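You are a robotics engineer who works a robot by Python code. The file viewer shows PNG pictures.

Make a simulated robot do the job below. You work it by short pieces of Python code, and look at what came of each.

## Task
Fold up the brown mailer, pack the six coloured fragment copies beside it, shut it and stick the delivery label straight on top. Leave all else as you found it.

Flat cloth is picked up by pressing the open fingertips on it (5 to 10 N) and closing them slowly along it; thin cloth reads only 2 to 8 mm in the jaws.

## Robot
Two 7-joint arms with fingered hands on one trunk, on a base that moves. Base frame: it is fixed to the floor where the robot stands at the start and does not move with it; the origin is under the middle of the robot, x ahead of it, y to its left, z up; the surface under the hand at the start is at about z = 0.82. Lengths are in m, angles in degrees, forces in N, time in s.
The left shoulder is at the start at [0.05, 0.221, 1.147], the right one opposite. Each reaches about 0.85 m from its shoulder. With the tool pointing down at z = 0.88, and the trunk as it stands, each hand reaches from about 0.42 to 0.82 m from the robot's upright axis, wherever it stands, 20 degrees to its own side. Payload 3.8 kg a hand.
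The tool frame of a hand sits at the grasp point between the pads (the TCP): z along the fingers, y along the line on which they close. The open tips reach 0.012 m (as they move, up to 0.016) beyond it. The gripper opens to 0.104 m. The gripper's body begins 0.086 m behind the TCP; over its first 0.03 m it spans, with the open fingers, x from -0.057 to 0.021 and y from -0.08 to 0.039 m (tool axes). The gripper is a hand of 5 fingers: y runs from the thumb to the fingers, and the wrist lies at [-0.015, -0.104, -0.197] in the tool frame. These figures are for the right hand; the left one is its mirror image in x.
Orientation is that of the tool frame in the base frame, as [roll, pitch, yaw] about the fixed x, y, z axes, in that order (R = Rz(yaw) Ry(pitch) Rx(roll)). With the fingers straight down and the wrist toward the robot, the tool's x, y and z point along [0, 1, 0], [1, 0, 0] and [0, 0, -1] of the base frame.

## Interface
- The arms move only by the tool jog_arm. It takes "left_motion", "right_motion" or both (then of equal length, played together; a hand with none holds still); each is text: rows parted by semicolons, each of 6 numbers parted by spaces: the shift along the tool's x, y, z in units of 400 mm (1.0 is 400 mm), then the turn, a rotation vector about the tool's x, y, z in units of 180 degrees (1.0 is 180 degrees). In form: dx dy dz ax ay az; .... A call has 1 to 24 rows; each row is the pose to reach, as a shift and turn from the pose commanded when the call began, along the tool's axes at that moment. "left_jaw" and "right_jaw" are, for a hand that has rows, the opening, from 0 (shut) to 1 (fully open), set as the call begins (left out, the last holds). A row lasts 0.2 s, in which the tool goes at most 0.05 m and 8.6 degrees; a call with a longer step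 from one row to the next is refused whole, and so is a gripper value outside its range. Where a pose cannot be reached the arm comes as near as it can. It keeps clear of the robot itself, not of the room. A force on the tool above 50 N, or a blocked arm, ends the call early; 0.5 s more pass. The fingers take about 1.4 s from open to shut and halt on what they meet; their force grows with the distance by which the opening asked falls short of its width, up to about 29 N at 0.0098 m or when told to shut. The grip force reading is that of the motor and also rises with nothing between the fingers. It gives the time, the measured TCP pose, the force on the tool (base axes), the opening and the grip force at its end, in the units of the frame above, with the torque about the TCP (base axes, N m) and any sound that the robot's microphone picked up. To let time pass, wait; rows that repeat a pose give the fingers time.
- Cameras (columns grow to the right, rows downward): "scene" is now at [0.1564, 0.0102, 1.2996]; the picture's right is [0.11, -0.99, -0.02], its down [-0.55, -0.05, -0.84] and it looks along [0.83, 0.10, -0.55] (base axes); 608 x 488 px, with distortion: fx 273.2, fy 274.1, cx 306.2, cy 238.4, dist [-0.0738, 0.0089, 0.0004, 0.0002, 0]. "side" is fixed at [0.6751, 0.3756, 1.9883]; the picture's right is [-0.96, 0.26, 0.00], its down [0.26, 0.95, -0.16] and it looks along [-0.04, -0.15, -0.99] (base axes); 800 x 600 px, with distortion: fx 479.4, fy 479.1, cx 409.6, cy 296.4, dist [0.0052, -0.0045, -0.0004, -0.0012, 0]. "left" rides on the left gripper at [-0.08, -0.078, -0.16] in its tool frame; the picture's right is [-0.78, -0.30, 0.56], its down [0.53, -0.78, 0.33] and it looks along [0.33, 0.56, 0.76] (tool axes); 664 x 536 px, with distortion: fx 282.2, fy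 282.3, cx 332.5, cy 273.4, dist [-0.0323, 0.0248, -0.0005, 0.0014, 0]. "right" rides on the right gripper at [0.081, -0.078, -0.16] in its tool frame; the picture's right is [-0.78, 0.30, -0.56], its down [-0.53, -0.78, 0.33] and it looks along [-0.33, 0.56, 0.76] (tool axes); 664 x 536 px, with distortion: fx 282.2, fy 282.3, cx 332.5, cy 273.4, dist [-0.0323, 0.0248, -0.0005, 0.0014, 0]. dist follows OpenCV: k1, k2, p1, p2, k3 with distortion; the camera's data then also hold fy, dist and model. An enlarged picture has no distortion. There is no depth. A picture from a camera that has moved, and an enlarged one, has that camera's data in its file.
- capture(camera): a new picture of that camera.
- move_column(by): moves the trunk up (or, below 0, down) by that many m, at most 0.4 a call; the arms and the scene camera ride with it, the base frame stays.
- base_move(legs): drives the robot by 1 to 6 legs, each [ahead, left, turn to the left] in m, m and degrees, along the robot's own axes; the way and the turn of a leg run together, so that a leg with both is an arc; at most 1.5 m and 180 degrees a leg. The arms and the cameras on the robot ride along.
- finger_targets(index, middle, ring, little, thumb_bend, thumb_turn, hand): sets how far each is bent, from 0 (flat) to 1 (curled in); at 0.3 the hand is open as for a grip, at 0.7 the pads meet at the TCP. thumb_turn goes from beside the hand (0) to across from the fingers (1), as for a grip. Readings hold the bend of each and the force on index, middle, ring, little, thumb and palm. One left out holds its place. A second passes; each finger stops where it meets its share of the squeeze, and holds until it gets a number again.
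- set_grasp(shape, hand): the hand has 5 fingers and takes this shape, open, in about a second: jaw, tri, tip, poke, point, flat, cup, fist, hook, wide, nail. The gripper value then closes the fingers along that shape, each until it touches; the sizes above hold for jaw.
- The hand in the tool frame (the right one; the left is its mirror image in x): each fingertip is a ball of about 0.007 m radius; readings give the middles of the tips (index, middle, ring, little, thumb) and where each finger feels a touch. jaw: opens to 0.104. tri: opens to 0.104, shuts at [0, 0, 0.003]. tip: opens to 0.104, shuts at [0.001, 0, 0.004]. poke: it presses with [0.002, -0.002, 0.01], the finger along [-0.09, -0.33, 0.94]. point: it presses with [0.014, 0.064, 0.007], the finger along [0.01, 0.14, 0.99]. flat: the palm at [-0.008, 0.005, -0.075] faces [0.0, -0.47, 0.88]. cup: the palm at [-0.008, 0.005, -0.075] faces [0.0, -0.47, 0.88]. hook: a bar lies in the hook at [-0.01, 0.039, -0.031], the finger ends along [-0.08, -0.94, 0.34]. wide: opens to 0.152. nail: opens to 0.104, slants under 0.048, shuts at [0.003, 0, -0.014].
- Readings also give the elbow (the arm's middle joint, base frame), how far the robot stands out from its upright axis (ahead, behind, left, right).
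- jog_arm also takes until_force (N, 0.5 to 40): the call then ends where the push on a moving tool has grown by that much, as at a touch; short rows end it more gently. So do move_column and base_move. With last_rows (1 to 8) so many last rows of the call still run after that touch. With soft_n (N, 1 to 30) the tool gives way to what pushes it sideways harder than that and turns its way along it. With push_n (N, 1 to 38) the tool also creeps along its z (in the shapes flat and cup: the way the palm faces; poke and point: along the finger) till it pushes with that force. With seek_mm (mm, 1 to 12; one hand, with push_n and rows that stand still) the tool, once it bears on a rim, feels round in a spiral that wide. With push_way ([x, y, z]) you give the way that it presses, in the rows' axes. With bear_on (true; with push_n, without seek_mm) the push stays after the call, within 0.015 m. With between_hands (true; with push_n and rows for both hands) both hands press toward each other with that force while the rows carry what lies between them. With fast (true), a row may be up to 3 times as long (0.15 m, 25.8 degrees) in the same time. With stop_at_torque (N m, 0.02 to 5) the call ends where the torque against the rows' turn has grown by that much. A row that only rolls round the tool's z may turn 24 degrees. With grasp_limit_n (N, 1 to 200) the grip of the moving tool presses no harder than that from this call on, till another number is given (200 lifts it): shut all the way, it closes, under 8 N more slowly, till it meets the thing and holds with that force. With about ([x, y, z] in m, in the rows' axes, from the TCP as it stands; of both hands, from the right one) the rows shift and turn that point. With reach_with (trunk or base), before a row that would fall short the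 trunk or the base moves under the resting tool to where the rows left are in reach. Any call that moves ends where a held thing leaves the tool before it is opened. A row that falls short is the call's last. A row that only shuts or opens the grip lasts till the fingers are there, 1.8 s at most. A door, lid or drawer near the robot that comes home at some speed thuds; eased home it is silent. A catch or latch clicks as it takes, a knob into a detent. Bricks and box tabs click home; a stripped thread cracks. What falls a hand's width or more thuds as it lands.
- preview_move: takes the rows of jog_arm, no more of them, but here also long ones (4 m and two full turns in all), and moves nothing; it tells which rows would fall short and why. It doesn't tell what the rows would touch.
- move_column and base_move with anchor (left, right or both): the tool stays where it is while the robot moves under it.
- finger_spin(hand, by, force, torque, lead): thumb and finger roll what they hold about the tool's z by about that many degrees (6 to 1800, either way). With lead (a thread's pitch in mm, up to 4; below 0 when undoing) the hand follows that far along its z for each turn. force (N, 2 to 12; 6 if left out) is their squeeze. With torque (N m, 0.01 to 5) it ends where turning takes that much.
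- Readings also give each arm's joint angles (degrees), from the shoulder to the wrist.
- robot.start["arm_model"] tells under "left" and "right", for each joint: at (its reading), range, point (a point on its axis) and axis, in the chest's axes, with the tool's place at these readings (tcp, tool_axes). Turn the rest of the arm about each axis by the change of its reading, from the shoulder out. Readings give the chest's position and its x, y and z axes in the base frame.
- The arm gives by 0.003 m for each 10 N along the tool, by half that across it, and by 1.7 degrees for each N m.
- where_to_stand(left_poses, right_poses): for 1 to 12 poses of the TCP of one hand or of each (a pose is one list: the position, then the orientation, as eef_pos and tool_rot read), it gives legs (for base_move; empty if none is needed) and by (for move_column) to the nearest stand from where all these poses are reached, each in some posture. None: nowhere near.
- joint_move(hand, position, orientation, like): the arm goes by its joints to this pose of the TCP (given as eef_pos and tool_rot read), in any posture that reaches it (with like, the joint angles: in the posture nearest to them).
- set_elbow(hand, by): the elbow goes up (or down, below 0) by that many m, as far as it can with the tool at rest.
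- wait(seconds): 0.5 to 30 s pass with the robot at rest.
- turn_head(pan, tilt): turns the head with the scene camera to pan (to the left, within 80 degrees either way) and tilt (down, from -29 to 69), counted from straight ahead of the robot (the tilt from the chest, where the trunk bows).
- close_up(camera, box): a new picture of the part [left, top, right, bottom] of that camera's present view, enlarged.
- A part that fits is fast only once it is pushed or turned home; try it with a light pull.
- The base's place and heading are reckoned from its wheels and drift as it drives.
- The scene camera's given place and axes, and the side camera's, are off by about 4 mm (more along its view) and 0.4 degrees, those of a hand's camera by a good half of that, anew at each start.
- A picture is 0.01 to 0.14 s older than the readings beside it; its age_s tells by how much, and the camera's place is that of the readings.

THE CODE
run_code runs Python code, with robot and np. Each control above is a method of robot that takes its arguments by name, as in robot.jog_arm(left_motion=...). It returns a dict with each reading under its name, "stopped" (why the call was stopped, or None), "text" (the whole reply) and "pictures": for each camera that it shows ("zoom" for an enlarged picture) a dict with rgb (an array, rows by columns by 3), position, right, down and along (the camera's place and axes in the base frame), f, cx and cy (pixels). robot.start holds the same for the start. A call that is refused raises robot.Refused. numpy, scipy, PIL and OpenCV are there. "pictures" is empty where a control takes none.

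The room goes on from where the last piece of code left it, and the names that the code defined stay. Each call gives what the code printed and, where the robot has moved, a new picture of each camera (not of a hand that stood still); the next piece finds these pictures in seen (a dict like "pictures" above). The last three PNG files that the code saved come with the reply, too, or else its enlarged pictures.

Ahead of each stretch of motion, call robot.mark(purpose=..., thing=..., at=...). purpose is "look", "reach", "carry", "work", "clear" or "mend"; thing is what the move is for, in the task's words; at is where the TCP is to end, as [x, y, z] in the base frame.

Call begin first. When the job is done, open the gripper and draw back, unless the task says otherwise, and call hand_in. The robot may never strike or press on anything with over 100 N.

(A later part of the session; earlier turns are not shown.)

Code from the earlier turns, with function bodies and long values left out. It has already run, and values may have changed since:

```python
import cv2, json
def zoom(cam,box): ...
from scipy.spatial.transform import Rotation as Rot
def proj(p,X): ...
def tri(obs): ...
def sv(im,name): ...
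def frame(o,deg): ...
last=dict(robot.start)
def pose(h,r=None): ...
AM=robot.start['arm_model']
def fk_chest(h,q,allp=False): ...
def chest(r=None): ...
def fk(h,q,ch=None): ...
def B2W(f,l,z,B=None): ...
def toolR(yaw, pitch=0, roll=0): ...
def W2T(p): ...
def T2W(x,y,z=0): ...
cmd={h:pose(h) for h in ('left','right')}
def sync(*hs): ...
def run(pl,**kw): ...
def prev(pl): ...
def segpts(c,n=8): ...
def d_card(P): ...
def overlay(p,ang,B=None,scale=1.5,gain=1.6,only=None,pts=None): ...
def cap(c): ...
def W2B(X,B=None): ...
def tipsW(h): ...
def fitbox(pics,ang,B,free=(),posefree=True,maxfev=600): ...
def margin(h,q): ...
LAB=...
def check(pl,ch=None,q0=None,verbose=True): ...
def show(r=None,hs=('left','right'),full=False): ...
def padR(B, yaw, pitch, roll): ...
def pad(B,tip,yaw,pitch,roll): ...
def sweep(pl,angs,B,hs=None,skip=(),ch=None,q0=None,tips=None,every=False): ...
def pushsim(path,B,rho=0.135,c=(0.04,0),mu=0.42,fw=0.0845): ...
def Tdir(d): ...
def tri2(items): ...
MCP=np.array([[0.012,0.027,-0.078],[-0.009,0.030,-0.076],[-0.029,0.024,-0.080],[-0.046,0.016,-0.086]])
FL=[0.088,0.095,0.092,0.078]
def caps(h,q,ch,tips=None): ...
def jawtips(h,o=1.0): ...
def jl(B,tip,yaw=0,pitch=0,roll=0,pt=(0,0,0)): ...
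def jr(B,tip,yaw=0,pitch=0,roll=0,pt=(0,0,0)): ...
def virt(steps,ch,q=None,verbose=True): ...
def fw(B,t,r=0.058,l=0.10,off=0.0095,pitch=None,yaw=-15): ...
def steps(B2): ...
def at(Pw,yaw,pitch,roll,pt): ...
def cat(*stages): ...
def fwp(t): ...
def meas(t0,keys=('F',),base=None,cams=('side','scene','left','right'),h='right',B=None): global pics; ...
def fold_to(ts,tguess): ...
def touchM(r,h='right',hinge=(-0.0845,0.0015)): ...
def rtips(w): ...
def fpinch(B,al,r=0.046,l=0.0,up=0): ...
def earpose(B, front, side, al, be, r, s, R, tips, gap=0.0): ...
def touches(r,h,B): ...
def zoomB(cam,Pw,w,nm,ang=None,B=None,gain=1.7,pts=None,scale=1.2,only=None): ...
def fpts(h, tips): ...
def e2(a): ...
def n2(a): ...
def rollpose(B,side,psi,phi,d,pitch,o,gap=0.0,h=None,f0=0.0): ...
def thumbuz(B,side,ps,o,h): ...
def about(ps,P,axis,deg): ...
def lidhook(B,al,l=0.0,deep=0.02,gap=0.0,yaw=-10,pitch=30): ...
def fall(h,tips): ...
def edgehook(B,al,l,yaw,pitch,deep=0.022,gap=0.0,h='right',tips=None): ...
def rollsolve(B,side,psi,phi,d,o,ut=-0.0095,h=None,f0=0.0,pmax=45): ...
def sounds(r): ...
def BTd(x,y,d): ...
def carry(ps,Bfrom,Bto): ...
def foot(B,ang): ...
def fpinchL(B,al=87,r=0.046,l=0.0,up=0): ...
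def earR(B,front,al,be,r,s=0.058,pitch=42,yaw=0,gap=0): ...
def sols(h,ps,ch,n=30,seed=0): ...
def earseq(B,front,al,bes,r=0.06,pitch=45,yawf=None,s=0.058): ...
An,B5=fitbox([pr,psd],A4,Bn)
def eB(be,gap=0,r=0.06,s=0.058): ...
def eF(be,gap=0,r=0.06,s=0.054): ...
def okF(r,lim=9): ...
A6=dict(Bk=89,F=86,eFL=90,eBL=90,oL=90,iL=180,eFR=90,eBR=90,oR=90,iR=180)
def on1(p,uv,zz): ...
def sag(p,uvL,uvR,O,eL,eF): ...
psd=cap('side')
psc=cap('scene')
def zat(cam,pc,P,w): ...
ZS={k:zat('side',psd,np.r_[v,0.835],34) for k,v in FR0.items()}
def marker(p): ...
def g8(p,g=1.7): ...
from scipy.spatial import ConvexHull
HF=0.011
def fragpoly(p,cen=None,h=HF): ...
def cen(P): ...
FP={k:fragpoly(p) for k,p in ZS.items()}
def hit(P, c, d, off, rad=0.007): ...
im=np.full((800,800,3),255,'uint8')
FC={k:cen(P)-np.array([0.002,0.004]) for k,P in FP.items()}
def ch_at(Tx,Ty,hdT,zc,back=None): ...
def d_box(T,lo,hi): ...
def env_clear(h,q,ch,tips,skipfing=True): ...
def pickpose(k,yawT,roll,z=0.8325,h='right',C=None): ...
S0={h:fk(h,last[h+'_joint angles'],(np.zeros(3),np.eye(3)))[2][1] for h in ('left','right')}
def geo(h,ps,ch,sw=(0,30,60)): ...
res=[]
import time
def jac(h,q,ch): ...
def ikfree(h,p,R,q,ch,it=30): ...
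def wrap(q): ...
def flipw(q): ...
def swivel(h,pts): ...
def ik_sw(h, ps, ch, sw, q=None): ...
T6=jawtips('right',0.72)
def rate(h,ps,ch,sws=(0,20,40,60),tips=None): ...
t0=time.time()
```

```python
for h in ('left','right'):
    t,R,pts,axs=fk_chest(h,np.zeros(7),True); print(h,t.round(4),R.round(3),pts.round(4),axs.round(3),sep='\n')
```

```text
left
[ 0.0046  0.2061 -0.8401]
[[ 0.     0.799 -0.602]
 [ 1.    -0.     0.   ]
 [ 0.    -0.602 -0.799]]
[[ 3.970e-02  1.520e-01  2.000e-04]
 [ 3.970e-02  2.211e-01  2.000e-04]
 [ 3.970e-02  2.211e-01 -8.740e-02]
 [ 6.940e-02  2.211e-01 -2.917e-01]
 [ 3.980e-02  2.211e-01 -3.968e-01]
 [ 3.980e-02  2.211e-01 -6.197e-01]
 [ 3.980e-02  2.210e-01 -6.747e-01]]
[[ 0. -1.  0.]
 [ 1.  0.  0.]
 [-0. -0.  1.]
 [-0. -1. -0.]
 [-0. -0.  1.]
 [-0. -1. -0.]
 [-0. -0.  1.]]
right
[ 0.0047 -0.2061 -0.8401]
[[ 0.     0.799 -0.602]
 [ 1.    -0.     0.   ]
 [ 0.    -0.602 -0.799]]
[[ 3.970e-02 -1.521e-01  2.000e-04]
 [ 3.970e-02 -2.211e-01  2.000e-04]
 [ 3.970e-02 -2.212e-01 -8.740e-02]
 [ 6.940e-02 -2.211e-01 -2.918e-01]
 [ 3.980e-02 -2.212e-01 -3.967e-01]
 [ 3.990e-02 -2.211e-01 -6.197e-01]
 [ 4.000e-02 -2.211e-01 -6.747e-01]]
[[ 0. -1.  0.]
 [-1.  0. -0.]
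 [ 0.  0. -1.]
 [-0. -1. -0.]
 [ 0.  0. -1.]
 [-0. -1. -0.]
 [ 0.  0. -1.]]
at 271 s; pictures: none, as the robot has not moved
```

```python
import warnings; warnings.filterwarnings('ignore')
Z0={h:fk_chest(h,np.zeros(7),True) for h in ('left','right')}
WT={h:Z0[h][1].T@(Z0[h][2][5]-Z0[h][0]) for h in Z0}; print(WT)
RG=np.array(AM['right']['range'])
def aik(h,P,R,ch,sw):
    # P (n,3), R (n,3,3), sw (n,) -> q (n,4,7) four branches, elbow, wrist, distance
    sx=1 if h=='left' else -1; c,C=ch; n=len(P); S=Z0[h][2][1]; e=Z0[h][2][3]-S; w=Z0[h][2][5]-Z0[h][2][3]; e[1]=0; w[1]=0
    Ww=P+R@WT[h]; V=(Ww-c)@C-S; d=np.linalg.norm(V,axis=1); le,lw=np.linalg.norm(e),np.linalg.norm(w)
    g=np.arccos(np.clip((d*d-le*le-lw*lw)/(2*le*lw),-1,1)); g0=np.arccos(e@w/le/lw); q4=g+g0
    R4=Rot.from_rotvec(np.outer(q4,[0,-1,0])).as_matrix(); v=e+R4@w; a=v/np.linalg.norm(v,axis=1)[:,None]
    b=np.cross([0,1,0.],a); b*=np.sign(b@e+1e-9)[:,None]
    u=V/d[:,None]; zc=C.T@np.array([0,0,1.]); up=zc-u*(u@zc)[:,None]; up/=np.linalg.norm(up,axis=1)[:,None]; sd=np.cross(u,up)*(-sx)
    bb=np.cos(np.radians(sw))[:,None]*up+np.sin(np.radians(sw))[:,None]*sd
    Rs=np.stack([u,bb,np.cross(u,bb)],2)@np.stack([a,b,np.cross(a,b)],1)
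    E=c+(S+Rs@e)@C.T
    s1=Rot.from_matrix(Rs).as_euler('YXZ',degrees=True); s2=s1*[1,-1,1]+180
    Rw=np.swapaxes(Rs@R4,1,2)@C.T@R@Z0[h][1].T; w1=Rot.from_matrix(Rw).as_euler('ZYZ',degrees=True); w2=w1*[1,-1,1]+[180,0,180]
    Q=np.stack([wrap(np.c_[s*[-1,sx,sx],np.degrees(q4),w_*[sx,-1,sx]]) for s in (s1,s2) for w_ in (w1,w2)],1)
    return Q,E,Ww,d
def marg(Q): return np.minimum(Q-RG[:,0],RG[:,1]-Q).min(-1)
p_,R_=pose('right'); Q,E,Ww,d=aik('right',p_[None],R_[None],chest(),np.array([swivel('right',fk('right',last['right_joint angles'])[2])])); print(Q.round(0),last['right_joint angles'])
def d_env(P):
    T=W2T(P); return np.minimum.reduce([d_card(P),d_box(T,(0.56,-0.105,0.82),(0.68,-0.095,0.93)),d_box(T,(0.56,-0.365,0.82),(0.68,-0.355,0.93)),d_box(T,(0.83,-0.12,0.82),(0.985,0.01,0.905)),1.01-T[:,0],0.755-T[:,1]])
def score(h,poses,ch,sws):
    P=np.repeat(np.array([p for p,R in poses]),len(sws),0); R=np.repeat(np.array([R for p,R in poses]),len(sws),0); sw=np.tile(np.array(sws,float),len(poses))
    Q,E,Ww,d=aik(h,P,R,ch,sw); M=marg(Q[:,:2]); m=M.max(1); S=ch[0]+ch[1]@Z0[h][2][1]; sx=1 if h=='right' else -1
    cl=np.minimum.reduce([d_env(E+t*(Ww-E))-(0.055 if t==0 else 0.05 if t==1 else 0.038) for t in np.linspace(0,1,8)]+[d_env(P+R@np.array([0.088*sx,-0.089,-0.175]))-0.027,d_env(S+0.6*(E-S))-0.05])
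    s=np.minimum.reduce([cl,0.625-d,m*0.002]); return s,cl,d,m,sw,Q[np.arange(len(Q)),M.argmax(1)]
t0=time.time(); RES=[]
sws=(20,35,50,65,80,100)
for h,hds,yws in (('right',(15,25,35,45,55,65),range(-30,131,15)),('left',(-15,-25,-35,-45,-55,-65),range(-130,31,15))):
    sx=1 if h=='right' else -1; opts=[(y_,r_) for y_ in yws for r_ in (-20,-10,0,8)]
    PP={k:[pickpose(k,y_,r_*sx,h=h) for y_,r_ in opts] for k in FC}
    for zc in (1.22,1.28,1.33,1.38):
        for hdT in hds:
            a_=np.radians(abs(hdT)); Tx=0.329-0.025-(np.interp(zc,[1.22,1.38],[0.14,0.115])*np.cos(a_)+0.125*np.sin(a_))
            for Ty in np.arange(-0.25,0.16,0.05):
                ch_=ch_at(Tx,Ty,hdT,zc); row={}
                for k in ('blue','red','green','orange','yellow'):
                    s,cl,d,m,sw,Q=score(h,PP[k],ch_,sws); i=s.argmax(); row[k]=(round(float(s[i]),3),)+opts[i//len(sws)]+(int(sw[i]),)
                RES.append((h,zc,hdT,round(Tx,3),round(float(Ty),2),row))
print(time.time()-t0)
for ks in (('blue','red','green','orange','yellow'),('blue','red','green','orange'),('red','green','orange'),('blue','red','yellow'),('green','orange'),('blue','yellow')):
    for h in ('right','left'):
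        b=sorted([r_ for r_ in RES if r_[0]==h],key=lambda r_:-min(r_[5][k][0] for k in ks))[:3]
        if min(b[0][5][k][0] for k in ks)>0:
            print(ks)
            for r_ in b: print('   ',r_[:5],{k:r_[5][k] for k in ks})
```

```text
{'left': array([ 0.01491695, -0.10440558, -0.19723692]), 'right': array([-0.01498819, -0.10441055, -0.19721153])}
[[[  93.   29. -119.   94.   50.  -36.   62.]
  [  93.   29. -119.   94. -130.   36. -118.]
  [ -87.  151.   61.   94.   50.  -36.   62.]
  [ -87.  151.   61.   94. -130.   36. -118.]]] [93.5, 28.4, -118.5, 94.1, 49.9, -35.7, 62.0]
13.078233242034912
('blue', 'red', 'green', 'orange', 'yellow')
    ('right', 1.22, 65, np.float64(0.132), -0.2) {'blue': (0.033, 120, 8, 65), 'red': (0.032, -30, -20, 65), 'green': (0.027, 45, 8, 100), 'orange': (0.03, 105, 8, 100), 'yellow': (0.022, 60, -20, 50)}
    ('right', 1.22, 55, np.float64(0.121), -0.1) {'blue': (0.029, 120, 0, 50), 'red': (0.021, 45, 0, 20), 'green': (0.016, -30, -20, 20), 'orange': (0.03, 60, 8, 100), 'yellow': (0.022, 60, -20, 50)}
    ('right', 1.33, 65, np.float64(0.139), -0.1) {'blue': (0.053, 75, 8, 20), 'red': (0.057, -30, -10, 35), 'green': (0.014, 30, 0, 20), 'orange': (0.029, 75, -20, 100), 'yellow': (0.014, 60, -20, 35)}
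('blue', 'red', 'green', 'orange', 'yellow')
    ('left', 1.28, -65, np.float64(0.136), -0.2) {'blue': (0.056, -130, -10, 50), 'red': (0.061, -85, -10, 50), 'green': (0.046, -85, -10, 65), 'orange': (0.043, -100, 8, 50), 'yellow': (0.047, 20, 0, 100)}
    ('left', 1.28, -65, np.float64(0.136), -0.15) {'blue': (0.058, -100, 0, 50), 'red': (0.059, -100, -20, 50), 'green': (0.041, -40, 8, 50), 'orange': (0.037, -100, 0, 50), 'yellow': (0.054, 20, -10, 100)}
    ('left', 1.22, -65, np.float64(0.132), -0.2) {'blue': (0.035, -130, 8, 50), 'red': (0.035, -85, 0, 65), 'green': (0.037, -55, 0, 65), 'orange': (0.035, -130, -10, 65), 'yellow': (0.037, 20, -10, 100)}
('blue', 'red', 'green', 'orange')
    ('right', 1.38, 65, np.float64(0.142), -0.25) {'blue': (0.056, 60, 8, 35), 'red': (0.058, 45, -10, 35), 'green': (0.052, -30, -20, 35), 'orange': (0.047, 75, 0, 100)}
    ('right', 1.33, 55, np.float64(0.131), -0.25) {'blue': (0.046, 105, -10, 50), 'red': (0.047, 45, 0, 50), 'green': (0.056, 75, -20, 35), 'orange': (0.057, 105, -10, 20)}
    ('right', 1.28, 55, np.float64(0.127), -0.25) {'blue': (0.046, 120, -10, 50), 'red': (0.045, 60, 0, 50), 'green': (0.054, 75, -20, 100), 'orange': (0.059, 120, -10, 100)}
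('blue', 'red', 'green', 'orange')
    ('left', 1.33, -65, np.float64(0.139), -0.25) {'blue': (0.054, -70, 8, 20), 'red': (0.063, -85, -20, 35), 'green': (0.054, -40, 8, 50), 'orange': (0.045, -130, -10, 50)}
    ('left', 1.28, -65, np.float64(0.136), -0.25) {'blue': (0.046, -115, 0, 35), 'red': (0.059, -85, -10, 50), 'green': (0.05, -70, 0, 65), 'orange': (0.043, -115, 0, 65)}
    ('left', 1.28, -65, np.float64(0.136), -0.2) {'blue': (0.056, -130, -10, 50), 'red': (0.061, -85, -10, 50), 'green': (0.046, -85, -10, 65), 'orange': (0.043, -100, 8, 50)}
('red', 'green', 'orange')
    ('right', 1.33, 55, np.float64(0.131), -0.25) {'red': (0.047, 45, 0, 50), 'green': (0.056, 75, -20, 35), 'orange': (0.057, 105, -10, 20)}
    ('right', 1.38, 65, np.float64(0.142), -0.25) {'red': (0.058, 45, -10, 35), 'green': (0.052, -30, -20, 35), 'orange': (0.047, 75, 0, 100)}
    ('right', 1.28, 55, np.float64(0.127), -0.25) {'red': (0.045, 60, 0, 50), 'green': (0.054, 75, -20, 100), 'orange': (0.059, 120, -10, 100)}
('red', 'green', 'orange')
    ('left', 1.33, -65, np.float64(0.139), -0.25) {'red': (0.063, -85, -20, 35), 'green': (0.054, -40, 8, 50), 'orange': (0.045, -130, -10, 50)}
    ('left', 1.28, -65, np.float64(0.136), -0.25) {'red': (0.059, -85, -10, 50), 'green': (0.05, -70, 0, 65), 'orange': (0.043, -115, 0, 65)}
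    ('left', 1.28, -65, np.float64(0.136), -0.2) {'red': (0.061, -85, -10, 50), 'green': (0.046, -85, -10, 65), 'orange': (0.043, -100, 8, 50)}
('blue', 'red', 'yellow')
    ('right', 1.28, 55, np.float64(0.127), -0.0) {'blue': (0.038, 90, 0, 35), 'red': (0.034, -30, -20, 50), 'yellow': (0.038, 60, -20, 50)}
    ('right', 1.33, 65, np.float64(0.139), -0.0) {'blue': (0.034, 105, -10, 20), 'red': (0.034, -30, -20, 20), 'yellow': (0.046, 45, -20, 50)}
    ('right', 1.33, 65, np.float64(0.139), -0.05) {'blue': (0.045, 90, 0, 20), 'red': (0.034, -30, -20, 35), 'yellow': (0.032, 45, -20, 50)}
('blue', 'red', 'yellow')
    ('left', 1.28, -65, np.float64(0.136), -0.15) {'blue': (0.058, -100, 0, 50), 'red': (0.059, -100, -20, 50), 'yellow': (0.054, 20, -10, 100)}
    ('left', 1.28, -65, np.float64(0.136), -0.1) {'blue': (0.063, -100, 0, 50), 'red': (0.051, -100, -20, 50), 'yellow': (0.057, 5, -10, 100)}
    ('left', 1.33, -65, np.float64(0.139), -0.1) {'blue': (0.056, -70, 8, 50), 'red': (0.052, -25, 8, 50), 'yellow': (0.051, 20, 8, 20)}
('green', 'orange')
    ('right', 1.22, 35, np.float64(0.118), -0.25) {'green': (0.069, 75, -20, 80), 'orange': (0.098, 105, -20, 100)}
    ('right', 1.22, 45, np.float64(0.117), -0.25) {'green': (0.067, 30, 8, 80), 'orange': (0.07, 75, 8, 100)}
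    ('right', 1.28, 45, np.float64(0.123), -0.25) {'green': (0.062, 75, -20, 65), 'orange': (0.07, 105, -10, 100)}
('green', 'orange')
    ('left', 1.33, -65, np.float64(0.139), -0.25) {'green': (0.054, -40, 8, 50), 'orange': (0.045, -130, -10, 50)}
    ('left', 1.28, -65, np.float64(0.136), -0.25) {'green': (0.05, -70, 0, 65), 'orange': (0.043, -115, 0, 65)}
    ('left', 1.28, -65, np.float64(0.136), -0.2) {'green': (0.046, -85, -10, 65), 'orange': (0.043, -100, 8, 50)}
('blue', 'yellow')
    ('right', 1.28, 65, np.float64(0.136), -0.1) {'blue': (0.039, 120, 0, 35), 'yellow': (0.04, 60, -20, 50)}
    ('right', 1.28, 55, np.float64(0.127), -0.0) {'blue': (0.038, 90, 0, 35), 'yellow': (0.038, 60, -20, 50)}
    ('right', 1.33, 65, np.float64(0.139), -0.0) {'blue': (0.034, 105, -10, 20), 'yellow': (0.046, 45, -20, 50)}
('blue', 'yellow')
    ('left', 1.22, -65, np.float64(0.132), 0.05) {'blue': (0.067, -130, -20, 65), 'yellow': (0.076, 20, 0, 100)}
    ('left', 1.22, -65, np.float64(0.132), 0.1) {'blue': (0.064, -70, 8, 80), 'yellow': (0.085, 20, 8, 100)}
    ('left', 1.28, -65, np.float64(0.136), -0.0) {'blue': (0.062, -130, -20, 65), 'yellow': (0.076, 20, 0, 100)}
at 271 s; pictures: none, as the robot has not moved
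```

```python
zl1=zat('side',psd,np.array([0.88,0.06,0.89]),52); zl2=zat('scene',psc,np.array([0.89,0.07,0.87]),34)
sv(g8(zl1,1.5),'a.png'); sv(g8(zl2,1.8),'b.png')
print(type(LAB), [ (k,np.round(v['position'],3)) for k,v in LAB.items()] if isinstance(LAB,dict) else len(LAB))
if isinstance(LAB,dict): sv(np.hstack([cv2.resize(g8(v,1.6),(600,480)) for v in LAB.values()]),'c.png')
```

```text
<class 'dict'> [('l', array([0.543, 0.274, 1.049])), ('r', array([0.413, 0.228, 1.087])), ('s', array([0.675, 0.376, 1.988])), ('sc', array([0.211, 0.31 , 1.281]))]
at 271 s; pictures: a.png, b.png
```

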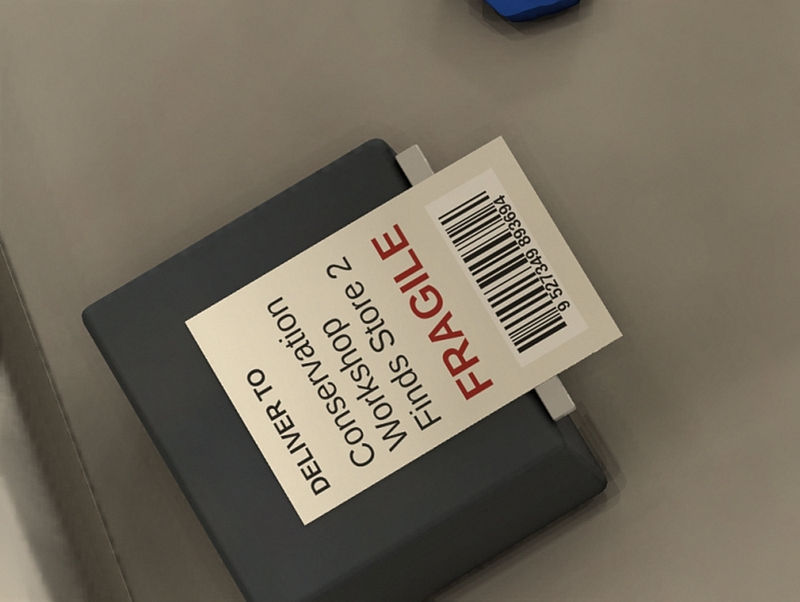

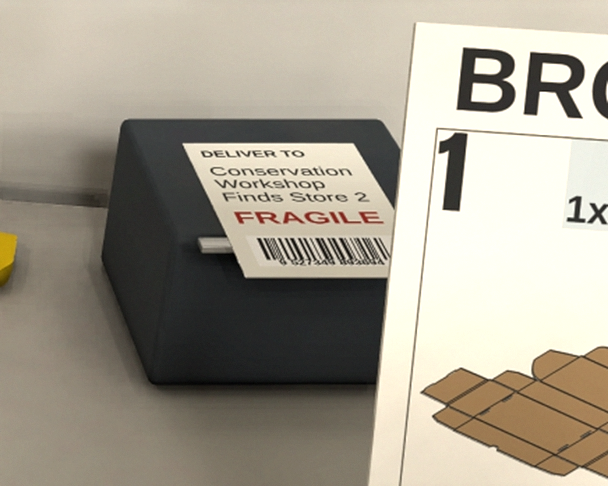

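```python
cs=dict(farL=((305,525),(182,143)),farR=((185,321),(353,143)),nearL=((623,336),(245,278)))
LC3={}
for k,(a,b) in cs.items():
    X=tri([(zl1,a),(zl2,b)]); X=X[0] if isinstance(X,tuple) else X; LC3[k]=X; print(k,np.round(X,4),np.round(W2T(X),4))
zz=np.mean([v[2] for v in LC3.values()])
Lw=np.array([on1(zl1,u,zz) for u in ((305,525),(185,321),(501,136),(623,336))]); print(W2T(Lw).round(4),np.linalg.norm(np.diff(np.vstack([Lw,Lw[:1]]),axis=0),axis=1))
d_=W2T(Lw[0])-W2T(Lw[3]); print('axis T deg',np.degrees(np.arctan2(d_[1],d_[0])))
print('lip',W2T(np.array([on1(zl1,u,zz) for u in ((416,145),(576,409),(396,155),(556,420))])).round(4))
print('top',W2T(np.array([on1(zl1,u,zz) for u in ((82,315),(382,138))])).round(4),'foot',W2T(on1(zl1,(607,487),0.82)).round(4))
sv(np.vstack([np.hstack([cv2.resize(g8(LAB[k],1.5),(600,480)) for k in ks]) for ks in (('l','r'),('s','sc'))]),'c.png')
```

```text
farL [0.9234 0.1244 0.8967] [0.9317 0.0077 0.8967]
farR [0.9452 0.0517 0.897 ] [ 0.9442 -0.0672  0.897 ]
nearL [0.8142 0.092  0.8954] [ 0.8193 -0.0108  0.8954]
[[ 0.9319  0.0045  0.8964]
 [ 0.9444 -0.0709  0.8964]
 [ 0.8318 -0.0889  0.8964]
 [ 0.8192 -0.0137  0.8964]] [0.07641981 0.11398522 0.0762745  0.11411807]
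axis T deg 9.173658580798776
lip [[ 0.8577 -0.0965  0.8964]
 [ 0.8411  0.0025  0.8964]
 [ 0.8646 -0.0958  0.8964]
 [ 0.8481  0.0033  0.8964]]
top [[ 0.9736 -0.0851  0.8964]
 [ 0.8668 -0.1027  0.8964]] foot [0.8496 0.0112 0.82  ]
at 271 s; pictures: c.png
```

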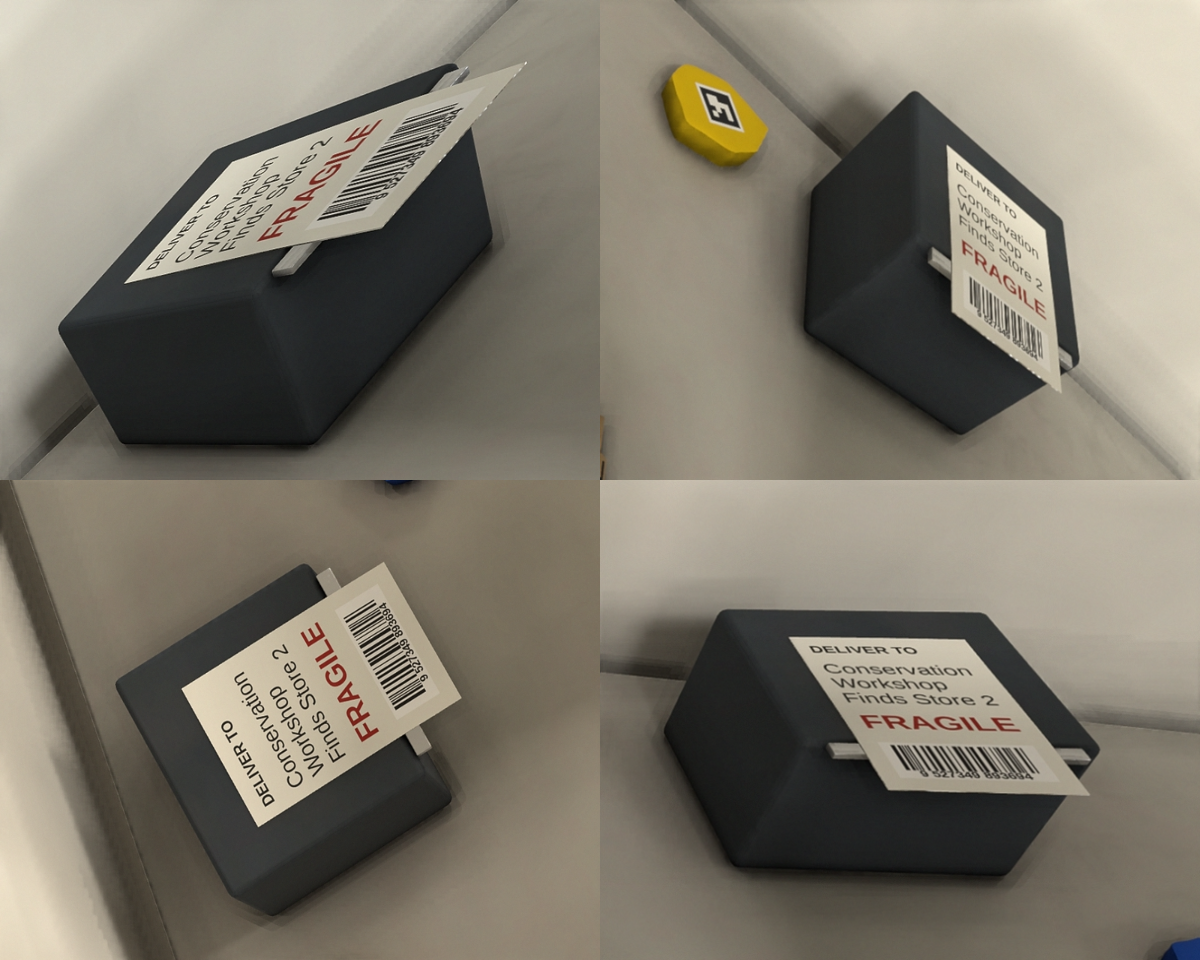

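```python
pr,plf=cap('right'),cap('left')
_,B6=fitbox([pr,psd],A6,B5); print(B6, fitbox([plf],A6,B6)[1])
sv(overlay(pr,A6,B6),'a.png')
print(W2B(tipsW('right'),B6).round(4)); print(W2B(tipsW('left'),B6).round(4))
B7=BTd(0.45,0.30,10); print(B7)
sync()
def Bmix(Ba,Bb,s): return (np.array(Ba[0])*(1-s)+np.array(Bb[0])*s,Ba[1]*(1-s)+Bb[1]*s)
Lu=(cmd['left'][0]+[0,0,0.0085],cmd['left'][1]); Ru=(cmd['right'][0]+[0,0,0.002],cmd['right'][1])
N=12; ss=(1-np.cos(np.linspace(0,np.pi,N+1)[1:]))/2*0.6+0.4*np.linspace(0,1,N+1)[1:]
mv={'left':[Lu]+[carry(Lu,B6,Bmix(B6,B7,s)) for s in ss],'right':[Ru]+[carry(Ru,B6,Bmix(B6,B7,s)) for s in ss]}
check(mv); print(prev(mv)[:80]); print([foot(Bmix(B6,B7,s),A6) for s in (0.5,1)])
```

```text
(array([0.3901, 0.4193]), -31.58) (array([0.3862, 0.4176]), -31.42)
[[-0.0154 -0.1126  0.0233]
 [ 0.0003 -0.1127  0.0242]
 [ 0.017  -0.1124  0.0273]
 [ 0.0311 -0.1121  0.0399]
 [-0.0072 -0.1602  0.0245]]
[[-0.0814  0.0088  0.0438]
 [-0.0808  0.0244  0.0439]
 [-0.0811  0.041   0.0477]
 [-0.0809  0.0568  0.0596]
 [-0.0926  0.0146  0.0447]]
(array([0.40885165, 0.35403437]), 17.2)
13 rows {'ik_left': (-0.0, 12, 0.0), 'lim_left': (47.763, 12), 'ik_right': (-0.0, 12, 0.0), 'lim_right': (18.585, 4), 'wall': (0.139, 5, 'left', 'elbow'), 'backwall': (0.466, 12, 'right', 'j6'), 'card': (0.072, 12, 'right', 'j6'), 'table': (0.076, 12, 'right', 'thenar'), 'hands': (0.093, 12, 'f0', 'f0')} {'left': [60, 25, -73, 93, 28, -67, 55], 'right': [81, 30, -99, 50, 129, -56, -76]}
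every row is in reach
left fingertips at the last pose, as now bent (base frame)
[{'purple': np.float64(0.125), 'yellow': np.float64(0.417), 'card': 0.169}, {'purple': np.float64(0.098), 'yellow': np.float64(0.357), 'card': 0.145}]
at 271 s; pictures: scene, side, a.png
```

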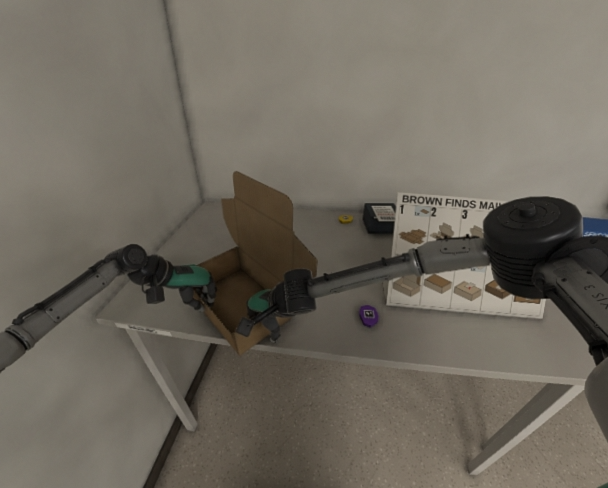

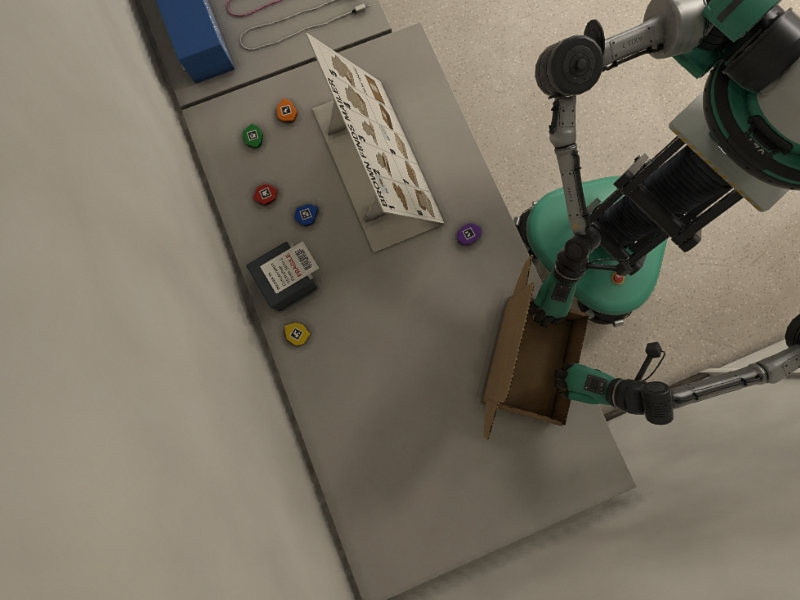

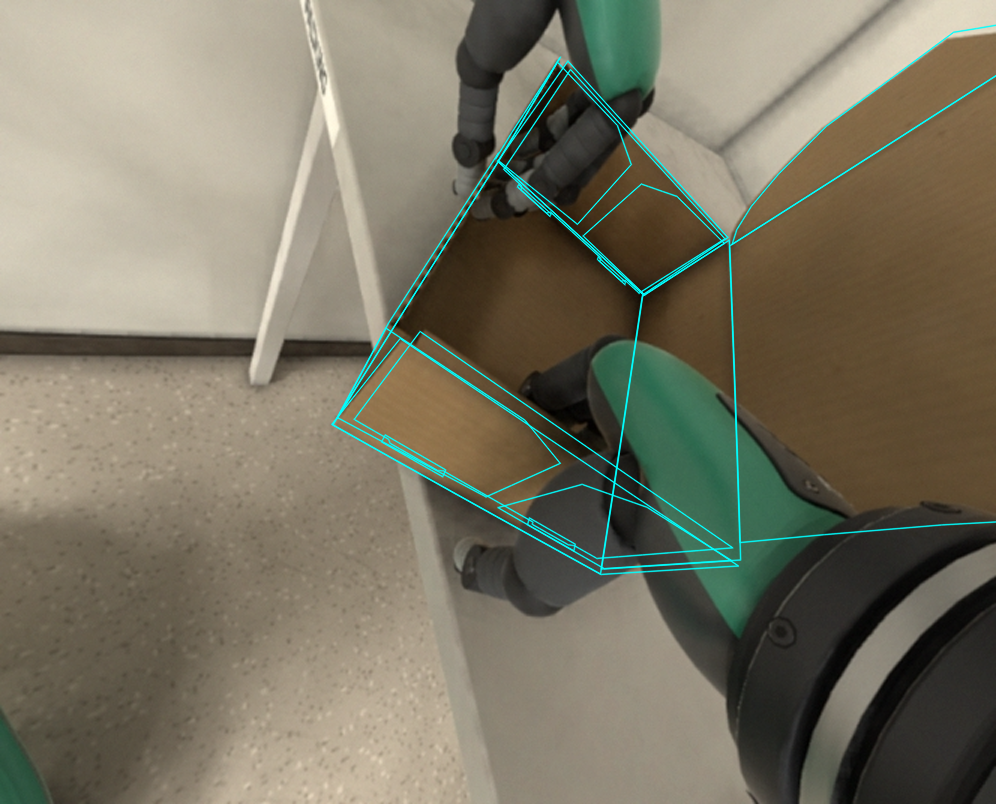

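```python
robot.mark(purpose='carry',thing='brown mailer (slide it fully onto the table)',at=np.round(mv['right'][-1][0],3).tolist())
r=run({'right':[Ru]},right_jaw=0.0,grasp_limit_n=11); show(r,hs=('right',))
r=run(mv); show(r); print(sounds(r))
pr,psd,psc=cap('right'),cap('side'),cap('scene')
A6,B8=fitbox([psd],A6,B7,free=('lid',)); print(A6,B8)
zoomB('side',B2W(0,0,0.06,B8),115,'a.png',A6,B8)
```

```text
t 272.1 stopped: None {}
  right [0.3127, 0.3145, 0.849] [179.8, -0.4, 147.8] F [-0.4, 1.4, -0.8] w 0.025 ff [0.1, 0.1, 0.3, 1.1, 0.1, 0.1] q [94, 28, -118, 94, 50, -36, 62] elbT [0.247, -0.101, 1.205]
t 276.1 stopped: None {}
  left [0.3206, 0.3419, 0.868] [178.0, -0.1, 103.7] F [0.3, -0.3, 1.6] w 0.0 ff [15.9, 6.5, 3.8, 0.0, 25.5, 0.0] q [58, 25, -72, 92, 27, -67, 54] elbT [-0.014, 0.501, 1.063]
  right [0.4361, 0.2267, 0.8512] [179.9, -0.3, -163.5] F [-1.3, 0.7, -0.5] w 0.0113 ff [3.7, 2.0, 1.2, 1.5, 7.7, 0.0] q [79, 30, -95, 50, 126, -57, -75] elbT [0.242, -0.111, 1.148]
["left joints allow a turn about the tool's z of: [110.0, -110.0]", "right joints allow a turn about the tool's z of: [30.0, -20.0]"]
{'Bk': 89.0, 'F': 86.0, 'eFL': 90.0, 'eBL': 90.0, 'oL': 90.0, 'iL': 180.0, 'eFR': 90.0, 'eBR': 90.0, 'oR': 90.0, 'iR': 180.0, 'lid': -0.4} (array([0.409 , 0.3595]), 18.47)
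at 276 s; pictures: scene, right, left, side, a.png
```

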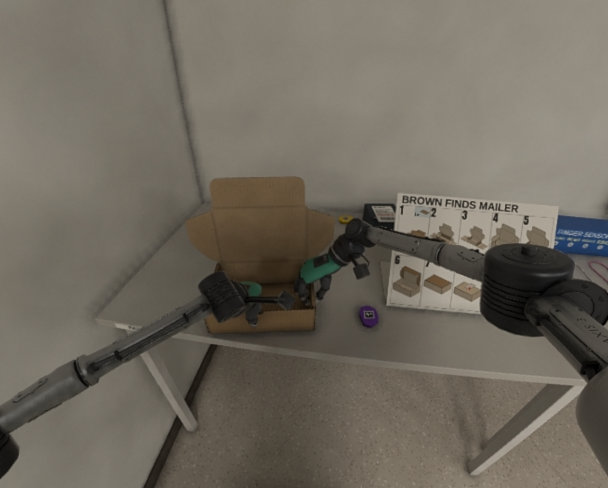

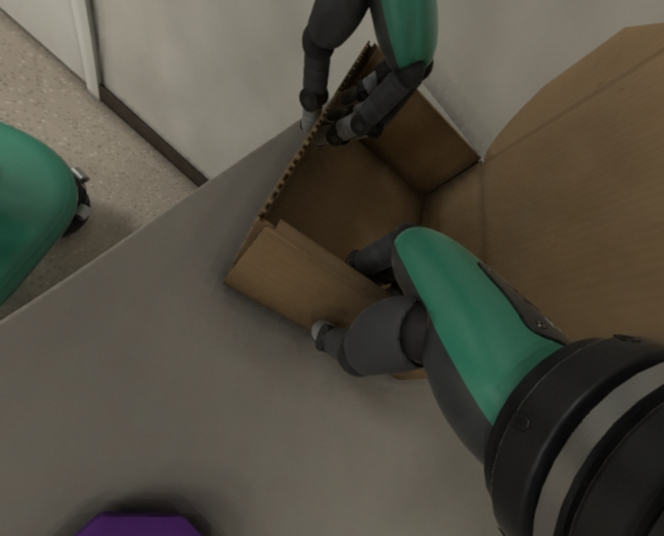

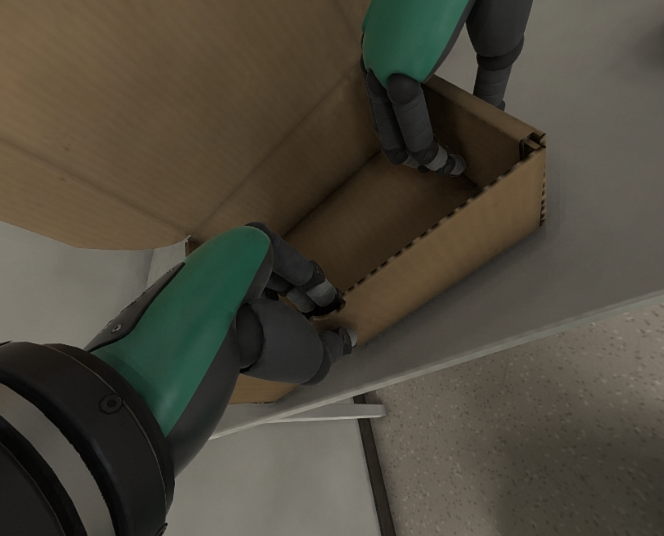

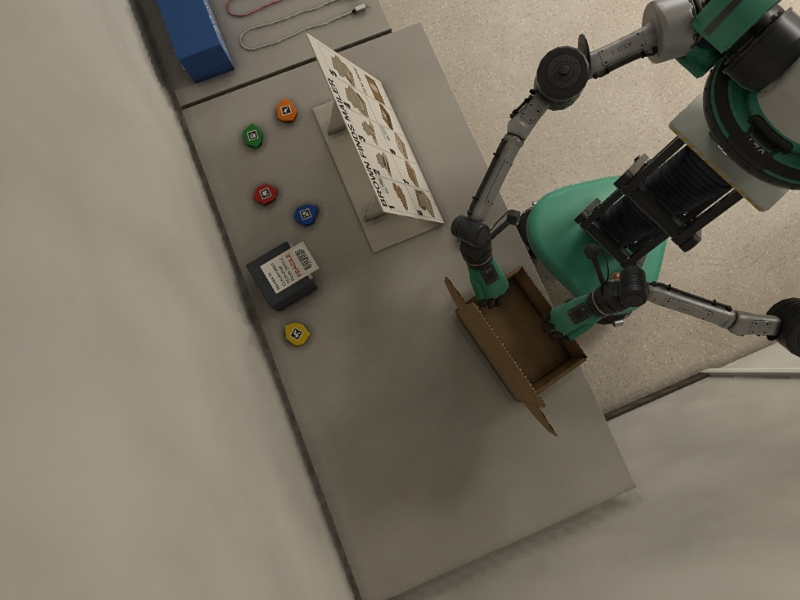

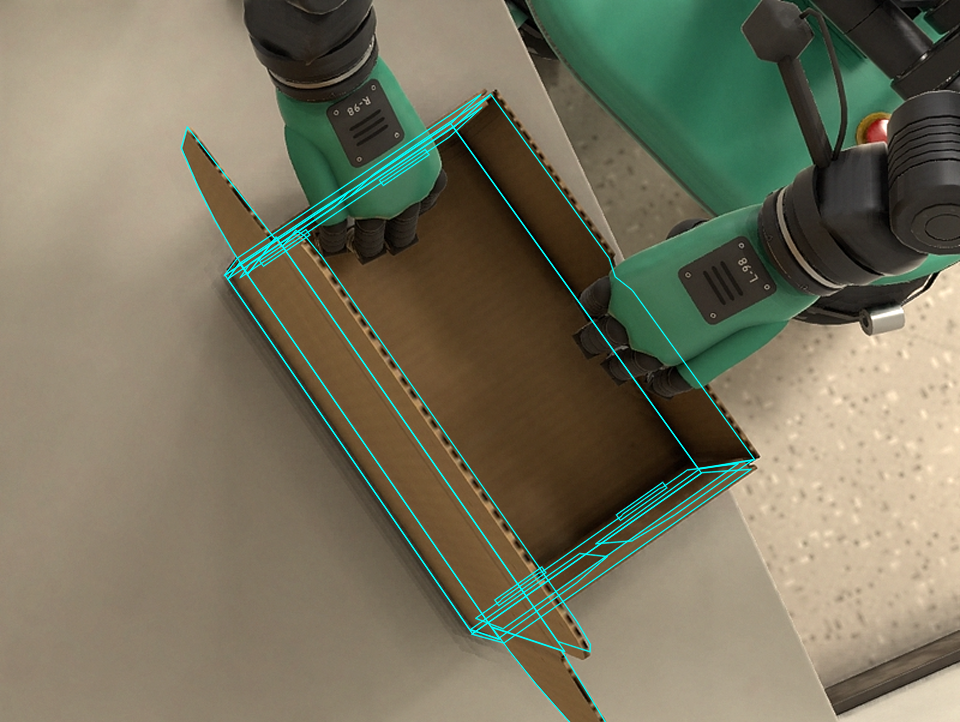

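```python
_,B8=fitbox([pr,psd],A6,B8); print(B8); A6['lid']=0
def handpts(h,ps,tips):
    t,R=ps; m=np.array([1 if h=='right' else -1,1,1.]); W=lambda v:t+R@(np.array(v)*m); tips=np.array(tips)*m
    c=[('wrist',W([-0.015,-0.104,-0.197]),W([-0.016,-0.055,-0.14]),0.038),('cam',W([0.088,-0.089,-0.175]),W([0.088,-0.089,-0.175]),0.027),('stalk',W([0.088,-0.095,-0.18]),W([0.0,-0.085,-0.17]),0.012),
       ('palm1',W([0.002,-0.05,-0.128]),W([0.008,0.02,-0.086]),0.016),('palm2',W([-0.034,-0.05,-0.128]),W([-0.04,0.01,-0.09]),0.016)]
    tb=np.array([0.002,-0.035,-0.088]); tk=tb+0.55*(tips[4]-tb)+np.array([0,-1,0])*np.sqrt(max(0,0.098**2-np.sum((tips[4]-tb)**2)))/2
    c+=[('thenar',W(tb),W((tb+tk)/2),0.018),('thumb',W(tb),W(tk),0.011),('thumb',W(tk),W(tips[4]),0.008)]
    for i in range(4):
        v=tips[i]-MCP[i]; L=np.linalg.norm(v); n=np.array([0,v[2],-v[1]]); n/=np.linalg.norm(n); b=np.sqrt(max(0,FL[i]**2-L*L))/2
        k1=MCP[i]+0.5*v+0.85*b*n; k2=MCP[i]+0.85*v+0.55*b*n
        c+=[('f%d'%i,W(MCP[i]),W(k1),0.009),('f%d'%i,W(k1),W(k2),0.008),('f%d'%i,W(k2),W(tips[i]),0.007)]
    P=np.vstack([a+np.linspace(0,1,6)[:,None]*(b-a) for _,a,b,_r in c]); return P,np.repeat([x[3] for x in c],6),np.repeat([x[0] for x in c],6)
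def d_tray(X):
    return np.minimum.reduce([d_box(X,(-0.090,-0.13,0),(-0.084,0.13,0.083)),d_box(X,(0.083,-0.13,0),(0.088,0.13,0.322)),d_box(X,(0.083,-0.19,0.09),(0.088,0.19,0.24)),d_box(X,(-0.085,0.120,0),(0.085,0.13,0.083)),d_box(X,(-0.085,-0.13,0),(0.085,-0.120,0.083))])
T65=jawtips('right',0.62)
def placepose(f,l,hd,roll=0,pitch=0,z=0.0,B=None):
    B=B or B8; R=toolR(B[1]+hd,pitch,roll); return B2W(f,l,0.0105+z,B)-R@np.array([-0.001,0,0.004]),R
def ptray(ps,B=None,tips=None,h='right'):
    P,Rr,nm=handpts(h,ps,T65 if tips is None else tips); d=d_tray(W2B(P,B or B8))-Rr; return d.min(),nm[d.argmin()]
for hd,rl in ((0,0),(30,0),(45,0),(60,0),(60,-12),(80,0),(80,-12)):
    print('hd',hd,rl,'cols l=',[-.075,-.06,-.045,0,.045,.06,.075])
    for f in (0.045,0.03,0.015,-0.015,-0.03,-0.045):
        print('  f %6.3f'%f,' '.join('%4.0f'%(1000*ptray(placepose(f,l,hd,rl))[0]) for l in (-.075,-.06,-.045,0,.045,.06,.075)))
```

```text
(array([0.4089, 0.3549]), 17.61)
hd 0 0 cols l= [-0.075, -0.06, -0.045, 0, 0.045, 0.06, 0.075]
  f  0.045   -9   -9   -9   -9   -9   -9   -9
  f  0.030   -9   -9   -9   -9   -9   -9   -9
  f  0.015   -8    3    3    3    3    3    3
  f -0.015   -8    1    1    1    1    1    1
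  f -0.030  -11  -11  -11  -11  -11  -11  -11
  f -0.045  -18  -18  -18  -18  -18  -18  -18
hd 30 0 cols l= [-0.075, -0.06, -0.045, 0, 0.045, 0.06, 0.075]
  f  0.045   -9   -9   -9   -9   -9   -9   -9
  f  0.030   -9   -9   -9   -9   -9   -9   -9
  f  0.015    2    2    2    2    2    2    2
  f -0.015    6    8    8    8    8    8    4
  f -0.030   -7   -7   -7   -7   -7   -7   -7
  f -0.045  -18  -18  -18  -18  -18  -18  -18
hd 45 0 cols l= [-0.075, -0.06, -0.045, 0, 0.045, 0.06, 0.075]
  f  0.045  -13  -13  -13  -13  -13  -13  -13
  f  0.030   -9   -9   -9   -9   -9   -9   -9
  f  0.015   -5    0    0    0    0    0   -4
  f -0.015   -5   10   17   17   17   11   -4
  f -0.030   -5    2    2    2    2    2   -4
  f -0.045  -13  -13  -13  -13  -13  -13  -13
hd 60 0 cols l= [-0.075, -0.06, -0.045, 0, 0.045, 0.06, 0.075]
  f  0.045  -16  -16  -16  -16  -16  -16  -16
  f  0.030  -11   -9   -9   -9   -9   -9   -9
  f  0.015  -11    1    2    2    2    2   -9
  f -0.015  -11    1   16   26   21    6   -9
  f -0.030  -11    1   11   11   11    6   -9
  f -0.045  -11   -4   -4   -4   -4   -4   -9
hd 60 -12 cols l= [-0.075, -0.06, -0.045, 0, 0.045, 0.06, 0.075]
  f  0.045  -10   -9   -9   -9   -9   -9   -9
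  f  0.030  -10   -6   -6   -6   -6   -6   -9
  f  0.015  -10    5    9    9    9    2   -9
  f -0.015  -10    5   14   14   14    2   -9
  f -0.030  -10   -1   -1   -1   -1   -1   -9
  f -0.045  -16  -16  -16  -16  -16  -16  -16
hd 80 0 cols l= [-0.075, -0.06, -0.045, 0, 0.045, 0.06, 0.075]
  f  0.045  -18  -16  -16  -16  -16  -16  -16
  f  0.030  -18   -6   -5   -5   -5   -5   -9
  f  0.015  -18   -6    9   10   10   -2   -9
  f -0.015  -18   -6    9   40   13   -2   -9
  f -0.030  -18   -6    9   26   13   -2   -9
  f -0.045  -18   -6    9   11   11   -2   -9
hd 80 -12 cols l= [-0.075, -0.06, -0.045, 0, 0.045, 0.06, 0.075]
  f  0.045  -15   -8   -8   -8   -8   -8   -9
  f  0.030  -15   -5    3    3    3   -4   -9
  f  0.015  -15   -5   10   18   11   -4   -9
  f -0.015  -15   -5   10   25   11   -4   -9
  f -0.030  -15   -5   10   11   11   -4   -9
  f -0.045  -15   -5   -4   -4   -4   -4   -9
at 276 s; pictures: none, as the robot has not moved
```

```python
sync()
def robpose(ah,lf,z,yaw,pitch,roll=0,st=None):
    x,y,hd=st or last['robot x, y, heading']; O,eF,eL=frame((x,y),hd); return O+ah*eF+lf*eL+[0,0,z],toolR(hd+yaw,pitch,roll)
def upz(ps,dz): return ps[0]+np.array([0,0,dz]),ps[1]
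Lpark=robpose(0.38,0.27,1.02,-15,25)
def pickp(k,yawT,roll=0,C=None,h='right'):
    R=toolR(yawT+7.2,1.2,roll); sx=1 if h=='right' else -1
    return np.r_[(FC[k] if C is None else C),0.8285]-R@np.array([-0.001*sx,0,0.0035]),R
Pp=pickp('purple',88)
pl=cat(({'left':[upz(cmd['left'],0.012)],'right':[upz(cmd['right'],0.012)]},dict(n=3,ease=False)),
       ({'left':[upz(cmd['left'],0.055),(cmd['left'][0]+[-0.05,0.02,0.11],toolR(13,12)),Lpark],'right':[upz(cmd['right'],0.07),(0.65*cmd['right'][0]+0.35*Pp[0]+[0,0,0.095],toolR(101,0)),upz(Pp,0.085),upz(Pp,0.05)]},dict(step=0.03)))
check(pl); sweep(pl,A6,B8,tips={'right':jawtips('right',0.72),'left':jawtips('left',0.4)}); assert prev(pl).startswith('every row')
robot.mark(purpose='reach',thing='purple fragment',at=np.round(Pp[0],3).tolist())
r=run(pl,left_jaw=0.4,right_jaw=0.7); show(r); print(sounds(r))
def refine(k,cam='right',h=HF,w=60):
    pc=cap(cam); u=proj(pc,np.array([np.r_[FC[k],0.831]]))[0]; H,Wd=np.asarray(pc['rgb']).shape[:2]
    x0=int(np.clip(u[0]-w,0,Wd-2*w)); y0=int(np.clip(u[1]-0.8*w,0,H-1.6*w)); z=zoom(cam,[x0,y0,x0+2*w,int(y0+1.6*w)])
    P0=FP[k]-cen(FP[k])+FC[k]; im=g8(z,1.6).copy()
    for zz in (0.82,0.82+h): cv2.polylines(im,[proj(z,np.c_[P0,np.full(len(P0),zz)]).round().astype('int32')],True,(0,255,255),1)
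    sv(im,'a.png'); return z
z=refine('purple',w=90)
```

```text
17 rows {'ik_left': (-0.022, 15, 2.4), 'lim_left': (0.0, 12), 'ik_right': (-0.0, 16, 0.0), 'lim_right': (38.583, 0), 'wall': (0.076, 11, 'left', 'elbow'), 'backwall': (0.461, 5, 'right', 'j6'), 'card': (0.064, 16, 'right', 'f3'), 'table': (0.082, 0, 'right', 'thenar'), 'hands': (0.093, 0, 'f0', 'f0')} {'left': [86, 111, -100, 144, 37, -22, 48], 'right': [82, 60, -97, 78, 125, -51, -68]}
left [(3, 0.019, 'thumb', 'F'), (0, 0.02, 'f0', 'F'), (1, 0.02, 'f0', 'F'), (2, 0.02, 'thumb', 'F'), (4, 0.025, 'thumb', 'F')]
right [(0, 0.019, 'f3', 'iR'), (1, 0.022, 'f3', 'iR'), (2, 0.024, 'f3', 'iR'), (7, 0.024, 'f1', 'iR'), (8, 0.025, 'f1', 'oR')]
Traceback (most recent call last):
  File "code159", line 12, in <module>
    check(pl); sweep(pl,A6,B8,tips={'right':jawtips('right',0.72),'left':jawtips('left',0.4)}); assert prev(pl).startswith('every row')
                                                                                                       ~~~~~~~~~~~~~~~~~~~^^^^^^^^^^^^^
AssertionError
at 276 s; pictures: scene, side
```

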